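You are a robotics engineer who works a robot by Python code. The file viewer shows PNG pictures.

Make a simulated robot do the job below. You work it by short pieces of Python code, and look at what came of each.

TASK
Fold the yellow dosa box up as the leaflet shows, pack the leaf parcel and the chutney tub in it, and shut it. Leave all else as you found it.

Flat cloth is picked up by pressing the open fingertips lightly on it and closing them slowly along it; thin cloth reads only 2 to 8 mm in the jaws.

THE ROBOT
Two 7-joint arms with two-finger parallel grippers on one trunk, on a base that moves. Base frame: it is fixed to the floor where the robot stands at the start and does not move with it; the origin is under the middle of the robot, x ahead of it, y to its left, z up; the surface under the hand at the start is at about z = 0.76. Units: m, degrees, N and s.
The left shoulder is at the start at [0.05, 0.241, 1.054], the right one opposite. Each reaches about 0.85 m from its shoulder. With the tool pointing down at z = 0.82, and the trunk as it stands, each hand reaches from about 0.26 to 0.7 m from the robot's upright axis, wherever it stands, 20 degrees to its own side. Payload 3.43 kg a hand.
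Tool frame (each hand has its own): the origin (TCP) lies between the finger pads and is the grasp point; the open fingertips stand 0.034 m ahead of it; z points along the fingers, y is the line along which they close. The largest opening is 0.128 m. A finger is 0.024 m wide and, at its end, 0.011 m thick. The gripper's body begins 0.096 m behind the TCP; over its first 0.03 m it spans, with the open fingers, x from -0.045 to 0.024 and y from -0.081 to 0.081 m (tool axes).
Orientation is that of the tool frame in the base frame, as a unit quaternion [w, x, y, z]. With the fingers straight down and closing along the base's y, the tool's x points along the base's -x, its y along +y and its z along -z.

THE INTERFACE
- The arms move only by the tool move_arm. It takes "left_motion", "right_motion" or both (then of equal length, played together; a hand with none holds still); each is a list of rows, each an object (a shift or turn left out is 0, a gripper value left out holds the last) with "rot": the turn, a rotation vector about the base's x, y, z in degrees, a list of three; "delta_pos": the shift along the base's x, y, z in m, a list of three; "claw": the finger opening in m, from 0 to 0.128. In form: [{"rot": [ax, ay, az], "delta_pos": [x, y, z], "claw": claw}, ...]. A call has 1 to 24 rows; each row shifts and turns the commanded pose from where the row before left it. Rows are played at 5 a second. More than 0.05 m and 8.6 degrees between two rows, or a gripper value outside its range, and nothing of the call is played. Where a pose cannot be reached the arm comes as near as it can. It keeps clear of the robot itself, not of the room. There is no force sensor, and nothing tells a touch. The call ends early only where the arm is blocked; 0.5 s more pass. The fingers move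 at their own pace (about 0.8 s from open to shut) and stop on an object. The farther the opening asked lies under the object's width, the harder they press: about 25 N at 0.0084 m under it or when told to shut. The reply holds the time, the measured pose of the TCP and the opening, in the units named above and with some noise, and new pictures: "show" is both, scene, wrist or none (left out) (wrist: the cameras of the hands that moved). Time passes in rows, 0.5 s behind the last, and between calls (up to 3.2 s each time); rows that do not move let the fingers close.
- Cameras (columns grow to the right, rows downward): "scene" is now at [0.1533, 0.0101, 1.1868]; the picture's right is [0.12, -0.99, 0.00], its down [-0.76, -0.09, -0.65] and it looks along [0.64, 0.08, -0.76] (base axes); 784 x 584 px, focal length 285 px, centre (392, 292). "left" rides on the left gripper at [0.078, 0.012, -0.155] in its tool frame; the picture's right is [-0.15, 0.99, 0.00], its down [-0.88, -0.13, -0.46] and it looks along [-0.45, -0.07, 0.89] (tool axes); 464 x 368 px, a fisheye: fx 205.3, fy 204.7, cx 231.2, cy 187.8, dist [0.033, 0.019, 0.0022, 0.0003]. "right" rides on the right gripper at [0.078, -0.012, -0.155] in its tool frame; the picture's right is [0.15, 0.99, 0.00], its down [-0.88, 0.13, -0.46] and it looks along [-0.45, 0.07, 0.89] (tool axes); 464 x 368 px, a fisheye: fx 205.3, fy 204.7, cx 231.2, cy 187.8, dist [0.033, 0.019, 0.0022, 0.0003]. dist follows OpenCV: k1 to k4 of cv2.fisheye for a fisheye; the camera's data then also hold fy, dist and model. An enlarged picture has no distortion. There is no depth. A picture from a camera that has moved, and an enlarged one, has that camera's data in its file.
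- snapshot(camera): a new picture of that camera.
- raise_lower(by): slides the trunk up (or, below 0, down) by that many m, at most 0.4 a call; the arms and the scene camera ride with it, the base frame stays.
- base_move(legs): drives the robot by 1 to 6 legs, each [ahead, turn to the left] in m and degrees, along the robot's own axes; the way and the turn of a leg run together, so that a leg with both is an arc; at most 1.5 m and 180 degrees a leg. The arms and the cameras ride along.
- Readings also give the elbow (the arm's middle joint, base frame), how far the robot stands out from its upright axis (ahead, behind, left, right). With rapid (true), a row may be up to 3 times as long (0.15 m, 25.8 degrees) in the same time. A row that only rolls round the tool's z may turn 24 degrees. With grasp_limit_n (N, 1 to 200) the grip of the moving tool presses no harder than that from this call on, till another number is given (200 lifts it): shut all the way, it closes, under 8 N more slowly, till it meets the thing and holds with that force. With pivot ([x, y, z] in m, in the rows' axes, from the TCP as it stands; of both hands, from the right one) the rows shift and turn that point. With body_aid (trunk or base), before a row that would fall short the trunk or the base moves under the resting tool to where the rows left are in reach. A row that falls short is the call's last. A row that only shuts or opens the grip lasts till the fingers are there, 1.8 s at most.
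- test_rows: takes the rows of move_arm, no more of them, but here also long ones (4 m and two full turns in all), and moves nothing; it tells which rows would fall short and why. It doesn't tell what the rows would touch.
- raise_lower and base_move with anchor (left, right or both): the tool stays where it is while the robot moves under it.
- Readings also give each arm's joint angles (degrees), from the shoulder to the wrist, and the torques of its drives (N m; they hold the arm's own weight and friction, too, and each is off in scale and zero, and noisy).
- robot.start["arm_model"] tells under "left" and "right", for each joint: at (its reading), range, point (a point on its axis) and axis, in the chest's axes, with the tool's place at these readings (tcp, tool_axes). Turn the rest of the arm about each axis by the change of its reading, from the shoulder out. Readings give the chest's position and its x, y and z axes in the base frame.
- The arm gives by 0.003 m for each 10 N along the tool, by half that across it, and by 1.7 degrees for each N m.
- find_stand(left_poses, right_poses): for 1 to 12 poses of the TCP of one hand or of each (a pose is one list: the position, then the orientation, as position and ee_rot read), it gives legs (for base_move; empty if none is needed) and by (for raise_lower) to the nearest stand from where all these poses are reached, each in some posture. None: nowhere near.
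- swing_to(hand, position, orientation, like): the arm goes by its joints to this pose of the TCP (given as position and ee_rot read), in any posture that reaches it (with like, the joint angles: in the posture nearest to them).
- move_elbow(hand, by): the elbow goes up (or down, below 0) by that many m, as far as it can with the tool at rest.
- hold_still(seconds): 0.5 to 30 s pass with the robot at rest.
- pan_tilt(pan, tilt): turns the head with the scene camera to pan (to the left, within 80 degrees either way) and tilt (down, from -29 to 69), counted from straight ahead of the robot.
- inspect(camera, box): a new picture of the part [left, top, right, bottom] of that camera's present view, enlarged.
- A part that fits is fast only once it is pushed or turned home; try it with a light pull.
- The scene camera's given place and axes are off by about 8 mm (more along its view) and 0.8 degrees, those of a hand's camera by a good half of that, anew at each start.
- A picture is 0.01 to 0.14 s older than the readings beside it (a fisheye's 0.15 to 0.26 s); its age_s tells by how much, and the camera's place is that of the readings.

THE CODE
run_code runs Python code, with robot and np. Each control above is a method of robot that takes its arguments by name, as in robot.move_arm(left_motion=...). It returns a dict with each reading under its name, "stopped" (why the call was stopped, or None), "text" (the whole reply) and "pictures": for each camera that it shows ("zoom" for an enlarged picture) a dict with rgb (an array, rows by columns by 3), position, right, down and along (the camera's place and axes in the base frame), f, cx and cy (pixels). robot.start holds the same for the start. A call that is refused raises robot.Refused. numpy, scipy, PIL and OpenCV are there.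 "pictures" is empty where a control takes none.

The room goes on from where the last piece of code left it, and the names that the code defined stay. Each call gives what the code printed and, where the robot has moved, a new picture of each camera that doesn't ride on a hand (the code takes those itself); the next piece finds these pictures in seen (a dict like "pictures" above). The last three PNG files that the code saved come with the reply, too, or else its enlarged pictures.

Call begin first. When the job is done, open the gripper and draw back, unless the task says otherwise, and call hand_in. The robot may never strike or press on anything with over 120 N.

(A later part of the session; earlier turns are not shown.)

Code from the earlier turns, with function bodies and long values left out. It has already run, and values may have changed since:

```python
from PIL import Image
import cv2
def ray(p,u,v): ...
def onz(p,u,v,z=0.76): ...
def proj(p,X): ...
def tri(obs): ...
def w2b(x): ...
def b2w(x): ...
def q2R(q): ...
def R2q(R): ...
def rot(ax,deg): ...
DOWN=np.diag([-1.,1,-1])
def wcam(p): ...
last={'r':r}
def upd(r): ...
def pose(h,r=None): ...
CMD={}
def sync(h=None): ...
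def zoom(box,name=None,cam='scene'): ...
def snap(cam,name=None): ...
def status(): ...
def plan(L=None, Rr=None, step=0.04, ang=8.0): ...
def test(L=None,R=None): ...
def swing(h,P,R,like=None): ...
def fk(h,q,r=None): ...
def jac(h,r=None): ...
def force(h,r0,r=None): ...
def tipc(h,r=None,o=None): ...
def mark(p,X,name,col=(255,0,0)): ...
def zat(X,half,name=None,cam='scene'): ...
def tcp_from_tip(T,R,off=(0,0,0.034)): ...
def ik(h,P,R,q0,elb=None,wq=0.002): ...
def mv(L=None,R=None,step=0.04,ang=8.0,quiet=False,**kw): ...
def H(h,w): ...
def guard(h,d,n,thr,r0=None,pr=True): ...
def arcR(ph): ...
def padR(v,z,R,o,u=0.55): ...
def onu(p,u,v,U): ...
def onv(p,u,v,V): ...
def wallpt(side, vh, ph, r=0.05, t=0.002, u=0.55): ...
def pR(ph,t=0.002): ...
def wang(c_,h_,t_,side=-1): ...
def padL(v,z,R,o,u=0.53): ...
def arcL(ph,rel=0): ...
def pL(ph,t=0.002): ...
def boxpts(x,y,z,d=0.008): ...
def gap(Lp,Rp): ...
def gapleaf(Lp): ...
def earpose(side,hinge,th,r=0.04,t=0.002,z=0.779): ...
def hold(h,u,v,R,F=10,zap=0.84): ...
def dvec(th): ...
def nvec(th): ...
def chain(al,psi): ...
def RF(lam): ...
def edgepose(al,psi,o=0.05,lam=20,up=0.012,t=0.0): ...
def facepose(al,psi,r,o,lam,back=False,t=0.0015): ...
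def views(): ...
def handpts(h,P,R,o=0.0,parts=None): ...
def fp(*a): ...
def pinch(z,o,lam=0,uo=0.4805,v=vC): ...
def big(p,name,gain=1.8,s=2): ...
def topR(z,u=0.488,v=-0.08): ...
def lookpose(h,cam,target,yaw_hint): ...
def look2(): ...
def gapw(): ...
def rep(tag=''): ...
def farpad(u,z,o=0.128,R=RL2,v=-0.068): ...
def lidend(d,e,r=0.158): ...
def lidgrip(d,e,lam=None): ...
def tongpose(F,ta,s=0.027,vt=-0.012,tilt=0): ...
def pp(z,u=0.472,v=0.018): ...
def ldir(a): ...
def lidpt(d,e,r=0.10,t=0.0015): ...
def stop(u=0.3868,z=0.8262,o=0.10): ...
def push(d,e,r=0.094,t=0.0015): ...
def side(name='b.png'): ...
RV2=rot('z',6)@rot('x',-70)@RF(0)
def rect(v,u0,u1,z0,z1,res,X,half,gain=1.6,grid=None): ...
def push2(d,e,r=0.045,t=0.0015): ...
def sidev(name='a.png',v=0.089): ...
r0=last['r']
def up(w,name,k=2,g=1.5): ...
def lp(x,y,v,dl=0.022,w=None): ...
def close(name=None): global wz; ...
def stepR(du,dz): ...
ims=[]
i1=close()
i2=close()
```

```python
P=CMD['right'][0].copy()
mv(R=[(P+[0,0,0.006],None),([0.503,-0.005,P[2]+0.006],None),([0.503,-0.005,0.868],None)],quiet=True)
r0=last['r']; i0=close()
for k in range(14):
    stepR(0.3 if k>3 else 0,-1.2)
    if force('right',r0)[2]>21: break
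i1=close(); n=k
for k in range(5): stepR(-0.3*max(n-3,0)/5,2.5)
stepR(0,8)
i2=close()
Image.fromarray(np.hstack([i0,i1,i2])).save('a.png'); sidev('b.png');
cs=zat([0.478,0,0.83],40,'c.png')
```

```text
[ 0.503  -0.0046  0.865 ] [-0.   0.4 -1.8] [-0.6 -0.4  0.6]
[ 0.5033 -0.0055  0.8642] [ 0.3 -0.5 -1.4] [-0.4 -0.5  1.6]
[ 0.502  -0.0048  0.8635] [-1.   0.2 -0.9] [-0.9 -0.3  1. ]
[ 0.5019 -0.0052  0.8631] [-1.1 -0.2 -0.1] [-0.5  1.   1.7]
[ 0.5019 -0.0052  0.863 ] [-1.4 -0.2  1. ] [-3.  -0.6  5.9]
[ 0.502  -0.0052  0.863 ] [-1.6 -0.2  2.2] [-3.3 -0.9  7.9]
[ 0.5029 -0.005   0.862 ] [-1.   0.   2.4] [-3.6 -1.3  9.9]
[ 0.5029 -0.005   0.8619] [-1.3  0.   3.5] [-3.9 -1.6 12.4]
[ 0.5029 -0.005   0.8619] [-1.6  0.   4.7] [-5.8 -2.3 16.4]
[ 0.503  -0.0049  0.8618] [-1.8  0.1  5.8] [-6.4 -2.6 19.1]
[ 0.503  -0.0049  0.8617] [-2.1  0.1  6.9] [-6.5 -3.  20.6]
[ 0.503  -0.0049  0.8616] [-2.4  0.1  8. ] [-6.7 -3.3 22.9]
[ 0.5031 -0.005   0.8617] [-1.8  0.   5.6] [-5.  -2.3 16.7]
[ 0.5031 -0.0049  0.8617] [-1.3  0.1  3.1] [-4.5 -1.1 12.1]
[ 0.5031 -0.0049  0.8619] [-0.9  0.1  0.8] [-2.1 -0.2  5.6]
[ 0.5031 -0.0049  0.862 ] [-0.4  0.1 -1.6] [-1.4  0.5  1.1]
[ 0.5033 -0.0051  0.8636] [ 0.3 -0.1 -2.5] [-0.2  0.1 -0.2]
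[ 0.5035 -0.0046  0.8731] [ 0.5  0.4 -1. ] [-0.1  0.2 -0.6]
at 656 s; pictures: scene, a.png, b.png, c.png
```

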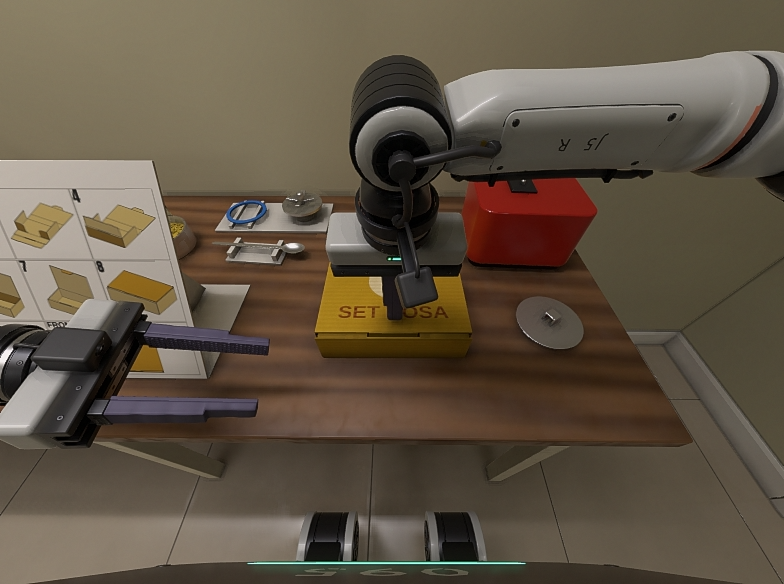

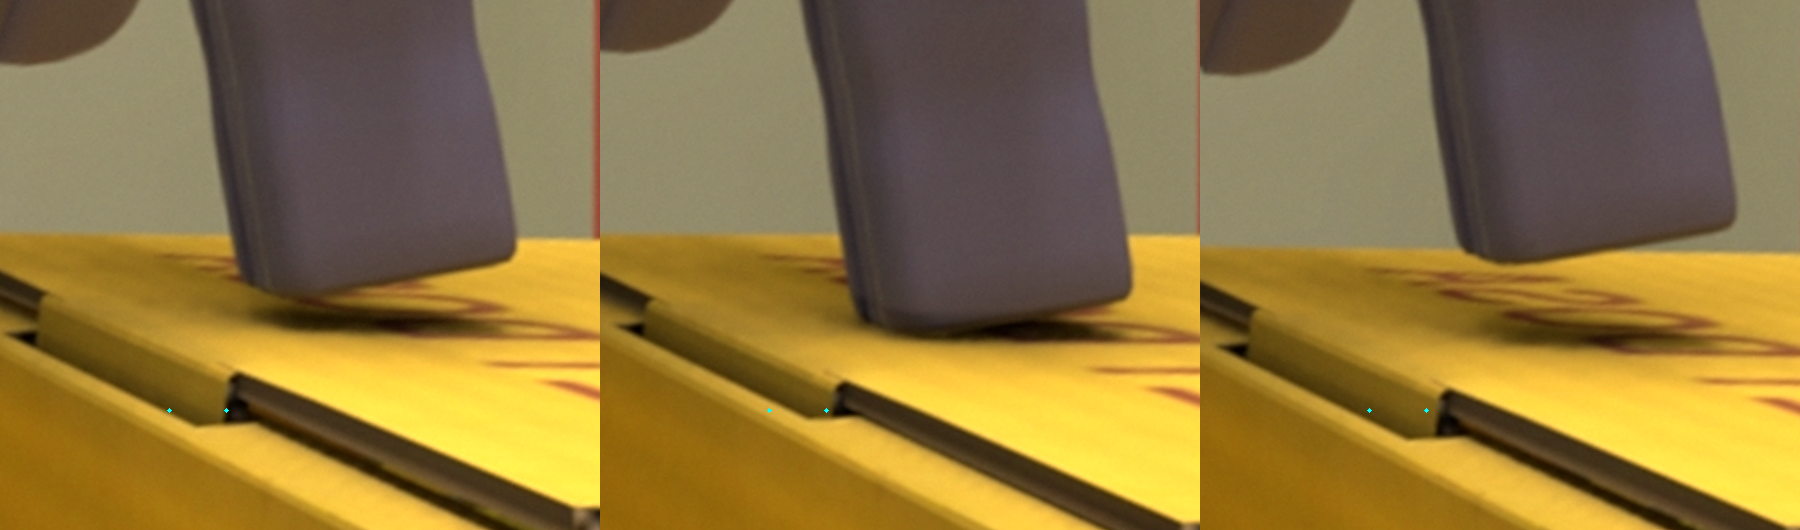

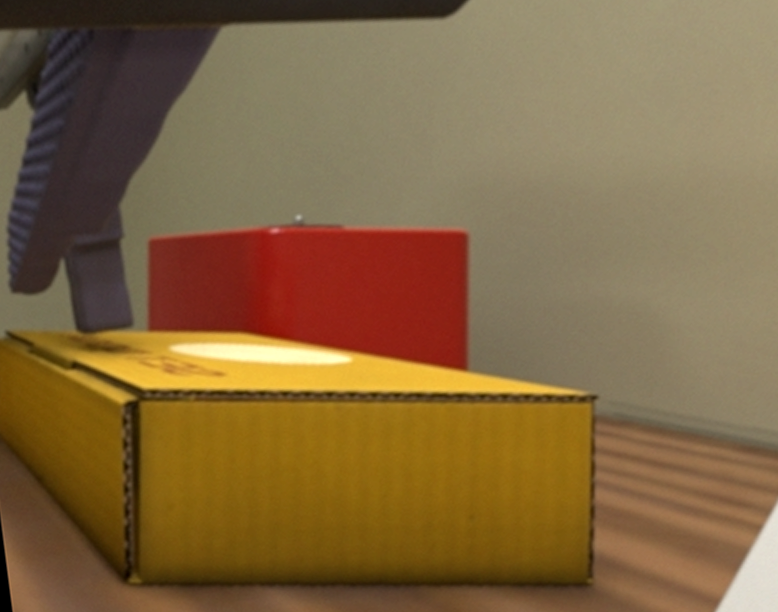

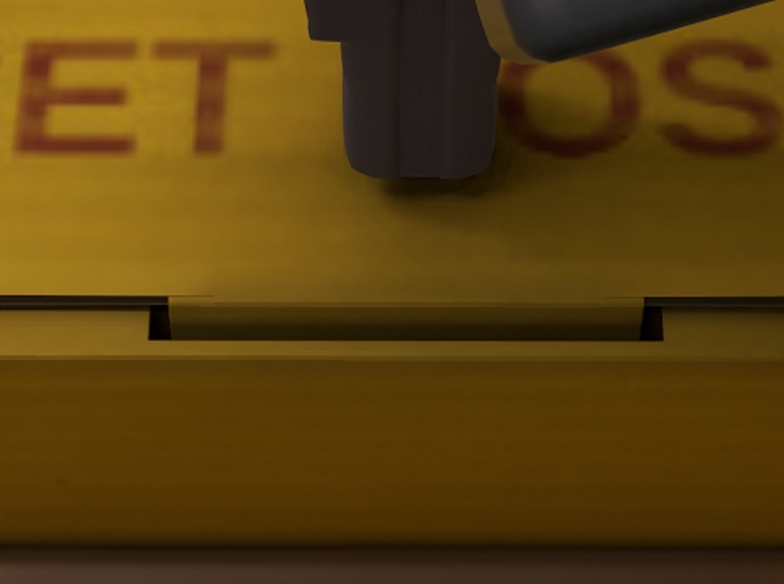

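```python
mv(R=[([0.50,-0.005,0.95],None),([0.42,-0.25,0.97],DOWN,0.128)],quiet=True)
mv(L=[([0.37,0.18,0.92],RV2),([0.37,0.20,0.96],RF(0)),([0.39,0.24,0.97],DOWN,0.128)])
c0=zat([0.478,0,0.83],40,None)
upd(robot.hold_still(seconds=30))
c1=zat([0.478,0,0.83],40,None)
Image.fromarray(np.hstack([c0['rgb'],c1['rgb']])).save('a.png')
cs=zat([0.55,0,0.80],110,'b.png')
print(robot.start.keys()); print({k:(v['position'],v['along']) for k,v in robot.start['pictures'].items()})
Image.fromarray(robot.start['pictures']['scene']['rgb']).save('c.png')
```

```text
left P [0.3895 0.2412 0.9702] err [-0.5257  1.181   0.2   ] z [-0. -0. -1.] y [ 0.  1. -0.] open 0.1279 J [109.7, 63.7, -75.4, 133.0, 119.7, -106.4, 75.1] elb [0.3  0.52 1.11]
right P [ 0.4191 -0.2495  0.9684] err [-0.8835  0.5025 -1.6   ] z [ 0.  0. -1.] y [-0.  1.  0.] open 0.1272 J [107.9, 63.3, -76.8, 127.4, -64.9, 107.4, -111.4] elb [ 0.3  -0.51  1.11]
stopped None t 662.8 chest [0.1046 0.0011 1.053 ]
dict_keys(['stopped', 'text', 'time_s', 'left_position', 'left_ee_rot', 'left_opening', 'left_joint angles', 'left_joint torques', 'left_elbow', 'right_position', 'right_ee_rot', 'right_opening', 'right_joint angles', 'right_joint torques', 'right_elbow', 'trunk travel left (down, up)', 'robot x, y, heading', 'stands out', 'chest position', 'chest axes', 'head pan, tilt', 'pictures', 'arm_model'])
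{'scene': (array([0.1533, 0.0101, 1.1868]), array([ 0.6403,  0.078 , -0.7642])), 'right': (array([ 0.4009, -0.1276,  1.1515]), array([ 0.453 ,  0.0678, -0.8889])), 'left': (array([0.1832, 0.5705, 1.1   ]), array([ 0.4504, -0.0664, -0.8903]))}
at 693 s; pictures: scene, a.png, b.png, c.png
```

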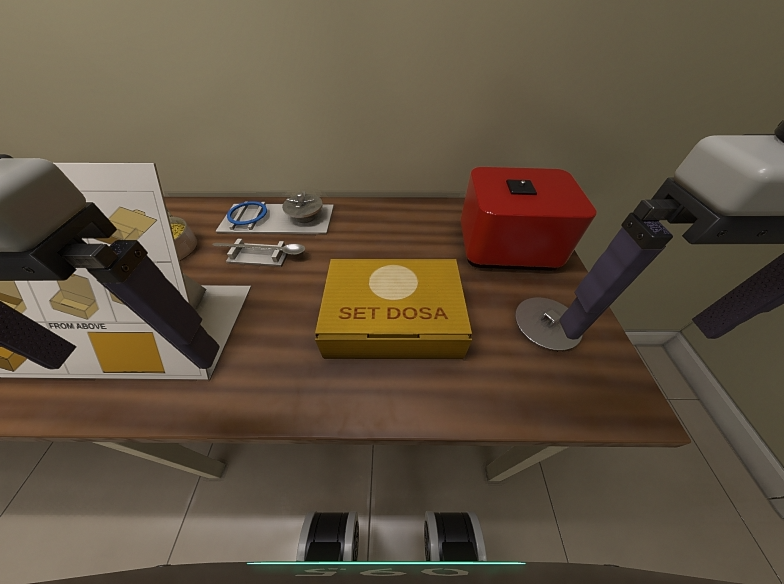

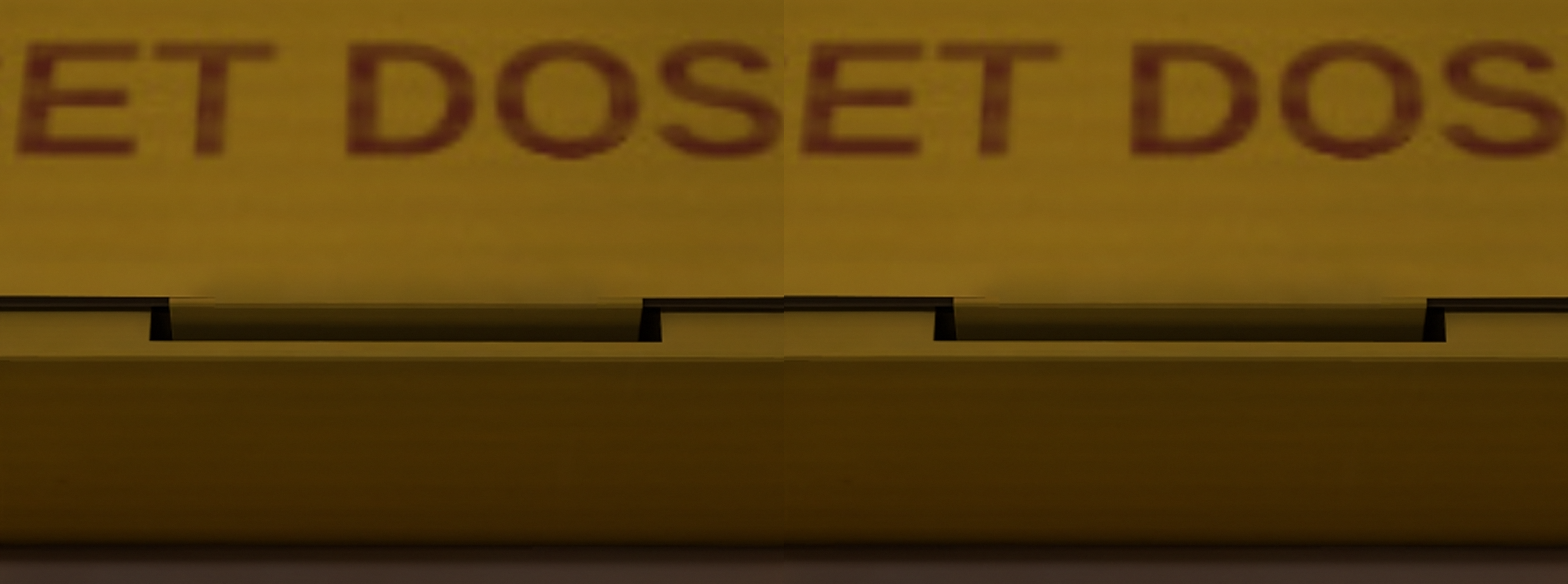

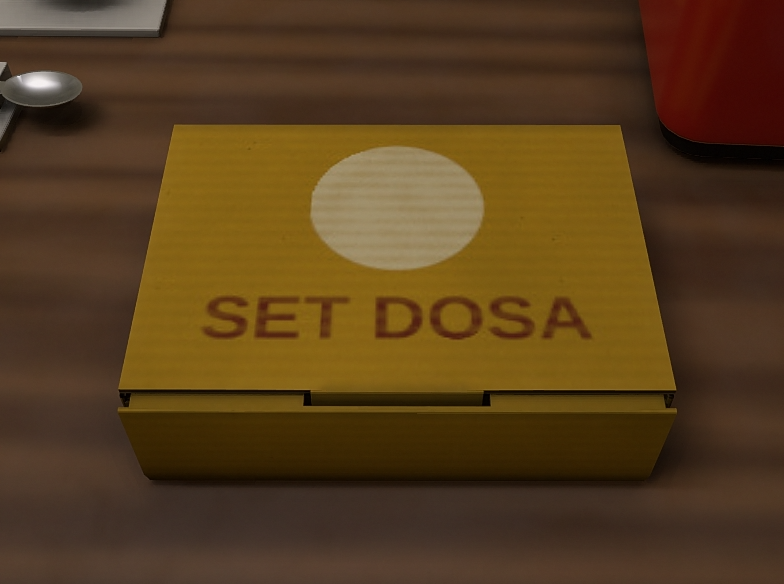

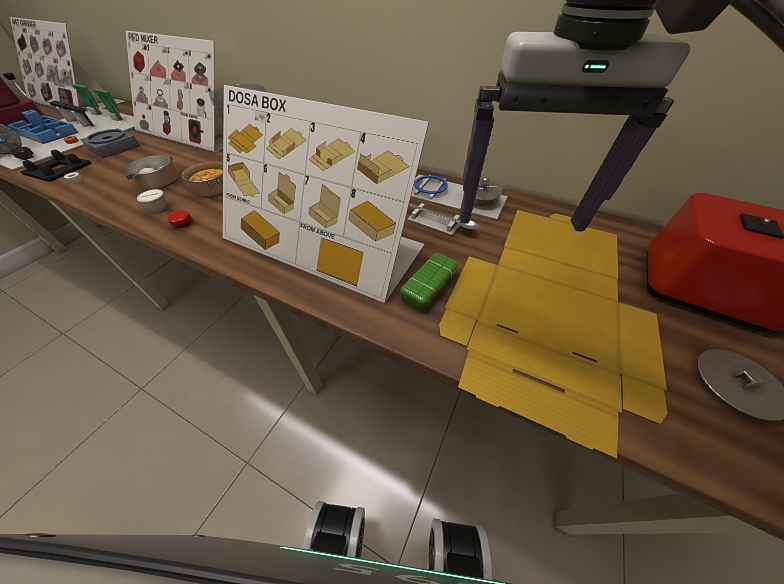

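```python
def top(p):
    V,U=np.meshgrid(np.arange(1.2,-0.45,-0.0015),np.arange(1.0,0.3,-0.0015))
    X=np.c_[U.ravel(),V.ravel(),np.full(U.size,0.765)]
    uv=proj(p,X).astype(np.float32); bad=(X-p['position'])@p['along']<0.05; uv[bad]=-10
    return cv2.remap(p['rgb'],uv[:,0].reshape(U.shape),uv[:,1].reshape(U.shape),cv2.INTER_LINEAR)
s0=wcam(robot.start['pictures']['scene'])
r=upd(robot.base_move(legs=[[-0.12,0]])); sync()
mv(L=[([0.25,0.24,0.84],None)],R=[([0.27,-0.25,0.86],None)],quiet=True)
upd(robot.pan_tilt(pan=32,tilt=42)); s1=snap('scene','b.png')
Image.fromarray(np.vstack([top(s0),top(s1)])).save('a.png')
upd(robot.pan_tilt(pan=0,tilt=45)); status()
cs=zat([0.55,0,0.80],90,'c.png')
```

```text
STOPPED None [('left hand out of reach, approached as far as the arm can', 'row 4 (row 4: joint 4 at its end (1 is at the shoulder); short by 0.031 m and 0.0 degrees)')]
left P [0.2577 0.2403 0.8707] err [ 7.6693  0.2662 30.7   ] z [-0. -0. -1.] y [ 0.  1. -0.] open 0.1279 J [96.4, 68.8, -82.4, 143.7, 102.5, -95.9, 75.7] elb [0.16 0.53 1.07]
right P [ 0.2713 -0.2492  0.8608] err [1.3224 0.7694 0.8   ] z [ 0.  0. -1.] y [-0.  1.  0.] open 0.1272 J [93.9, 70.6, -82.9, 140.9, -80.7, 95.6, -109.4] elb [ 0.15 -0.52  1.06]
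stopped None t 696.2 chest [-0.0146  0.0024  1.0531]
Traceback (most recent call last):
  File "code145", line 9, in <module>
    mv(L=[([0.25,0.24,0.84],None)],R=[([0.27,-0.25,0.86],None)],quiet=True)
    ~~^^^^^^^^^^^^^^^^^^^^^^^^^^^^^^^^^^^^^^^^^^^^^^^^^^^^^^^^^^^^^^^^^^^^^
  File "code21", line 10, in mv
    raise RuntimeError('move ended early')
RuntimeError: move ended early
at 696 s; pictures: scene
```

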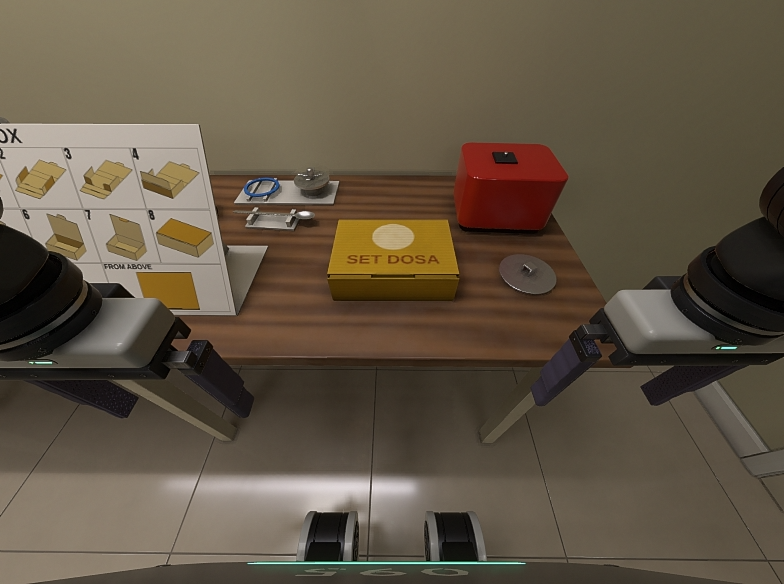

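```python
upd(robot.pan_tilt(pan=32,tilt=42)); s1=snap('scene','b.png')
Image.fromarray(np.vstack([top(s0),top(s1)])).save('a.png')
upd(robot.pan_tilt(pan=0,tilt=45)); status()
cs=zat([0.55,0,0.80],90,'c.png')
```

```text
left P [0.2576 0.2402 0.8707] err [-0.0944 -0.0331  0.    ] z [-0. -0. -1.] y [ 0.  1. -0.] open 0.1279 J [96.4, 68.8, -82.4, 143.7, 102.5, -95.9, 75.8] elb [0.17 0.53 1.07]
right P [ 0.2713 -0.249   0.8607] err [-0.0661  0.1888 -0.1   ] z [ 0.  0. -1.] y [-0.  1.  0.] open 0.1272 J [93.9, 70.6, -82.9, 140.9, -80.8, 95.6, -109.4] elb [ 0.15 -0.52  1.06]
stopped None t 699.0 chest [-0.0146  0.0024  1.0531]
at 699 s; pictures: scene, b.png, a.png, c.png
```

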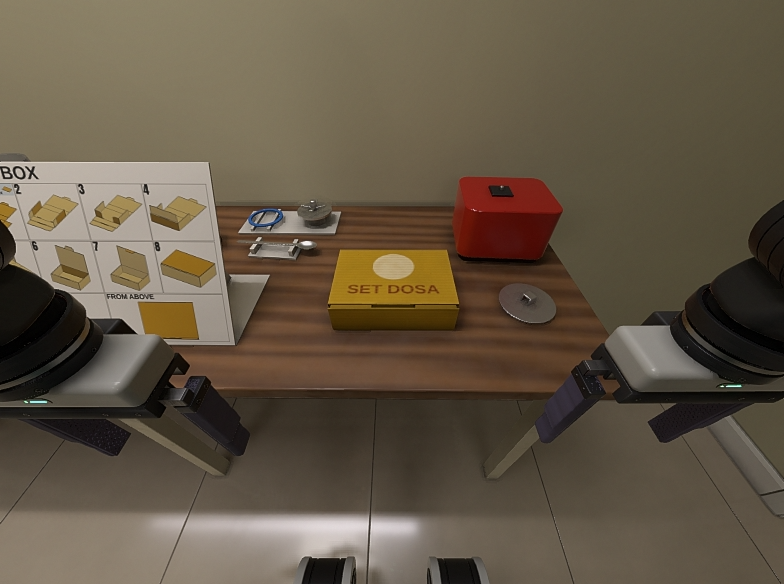

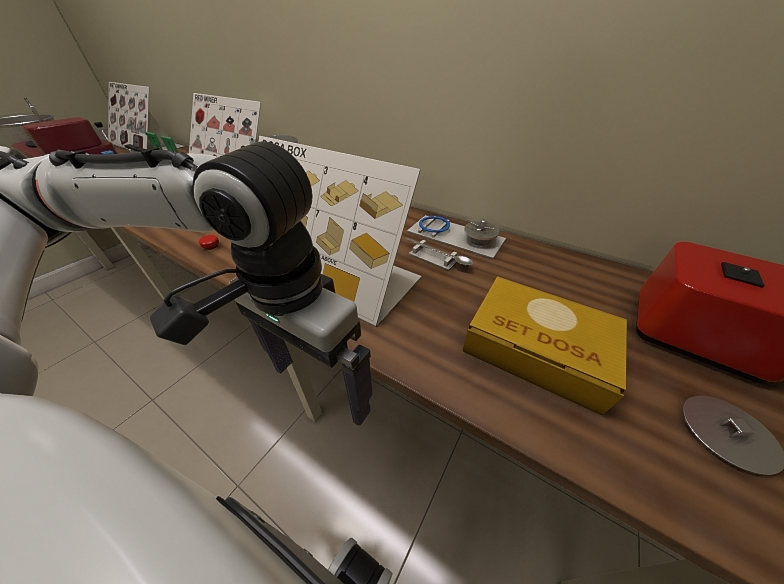

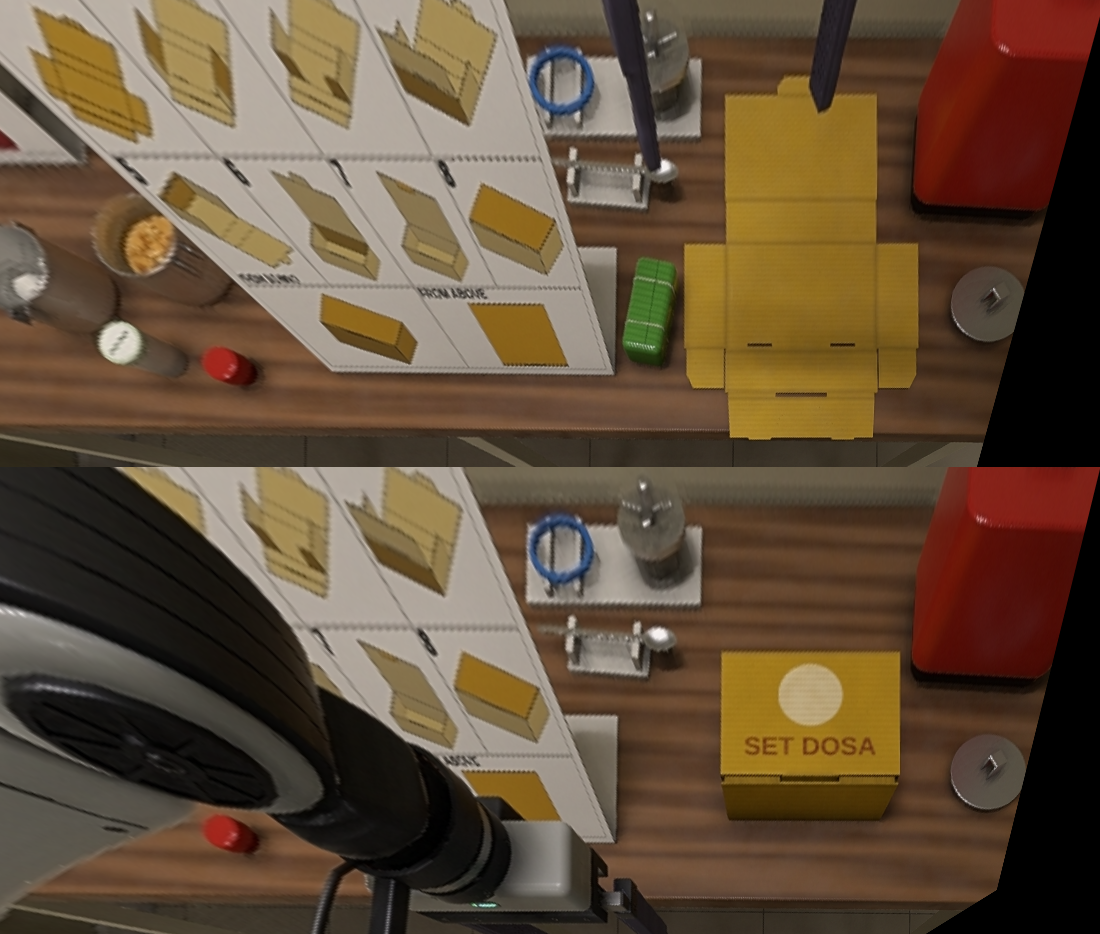

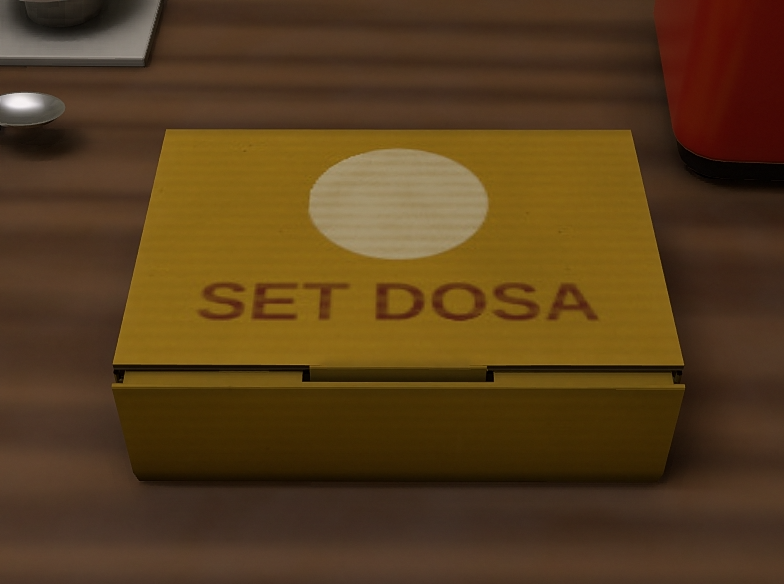

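Request:
hand_in()

```text
Handed in.
```

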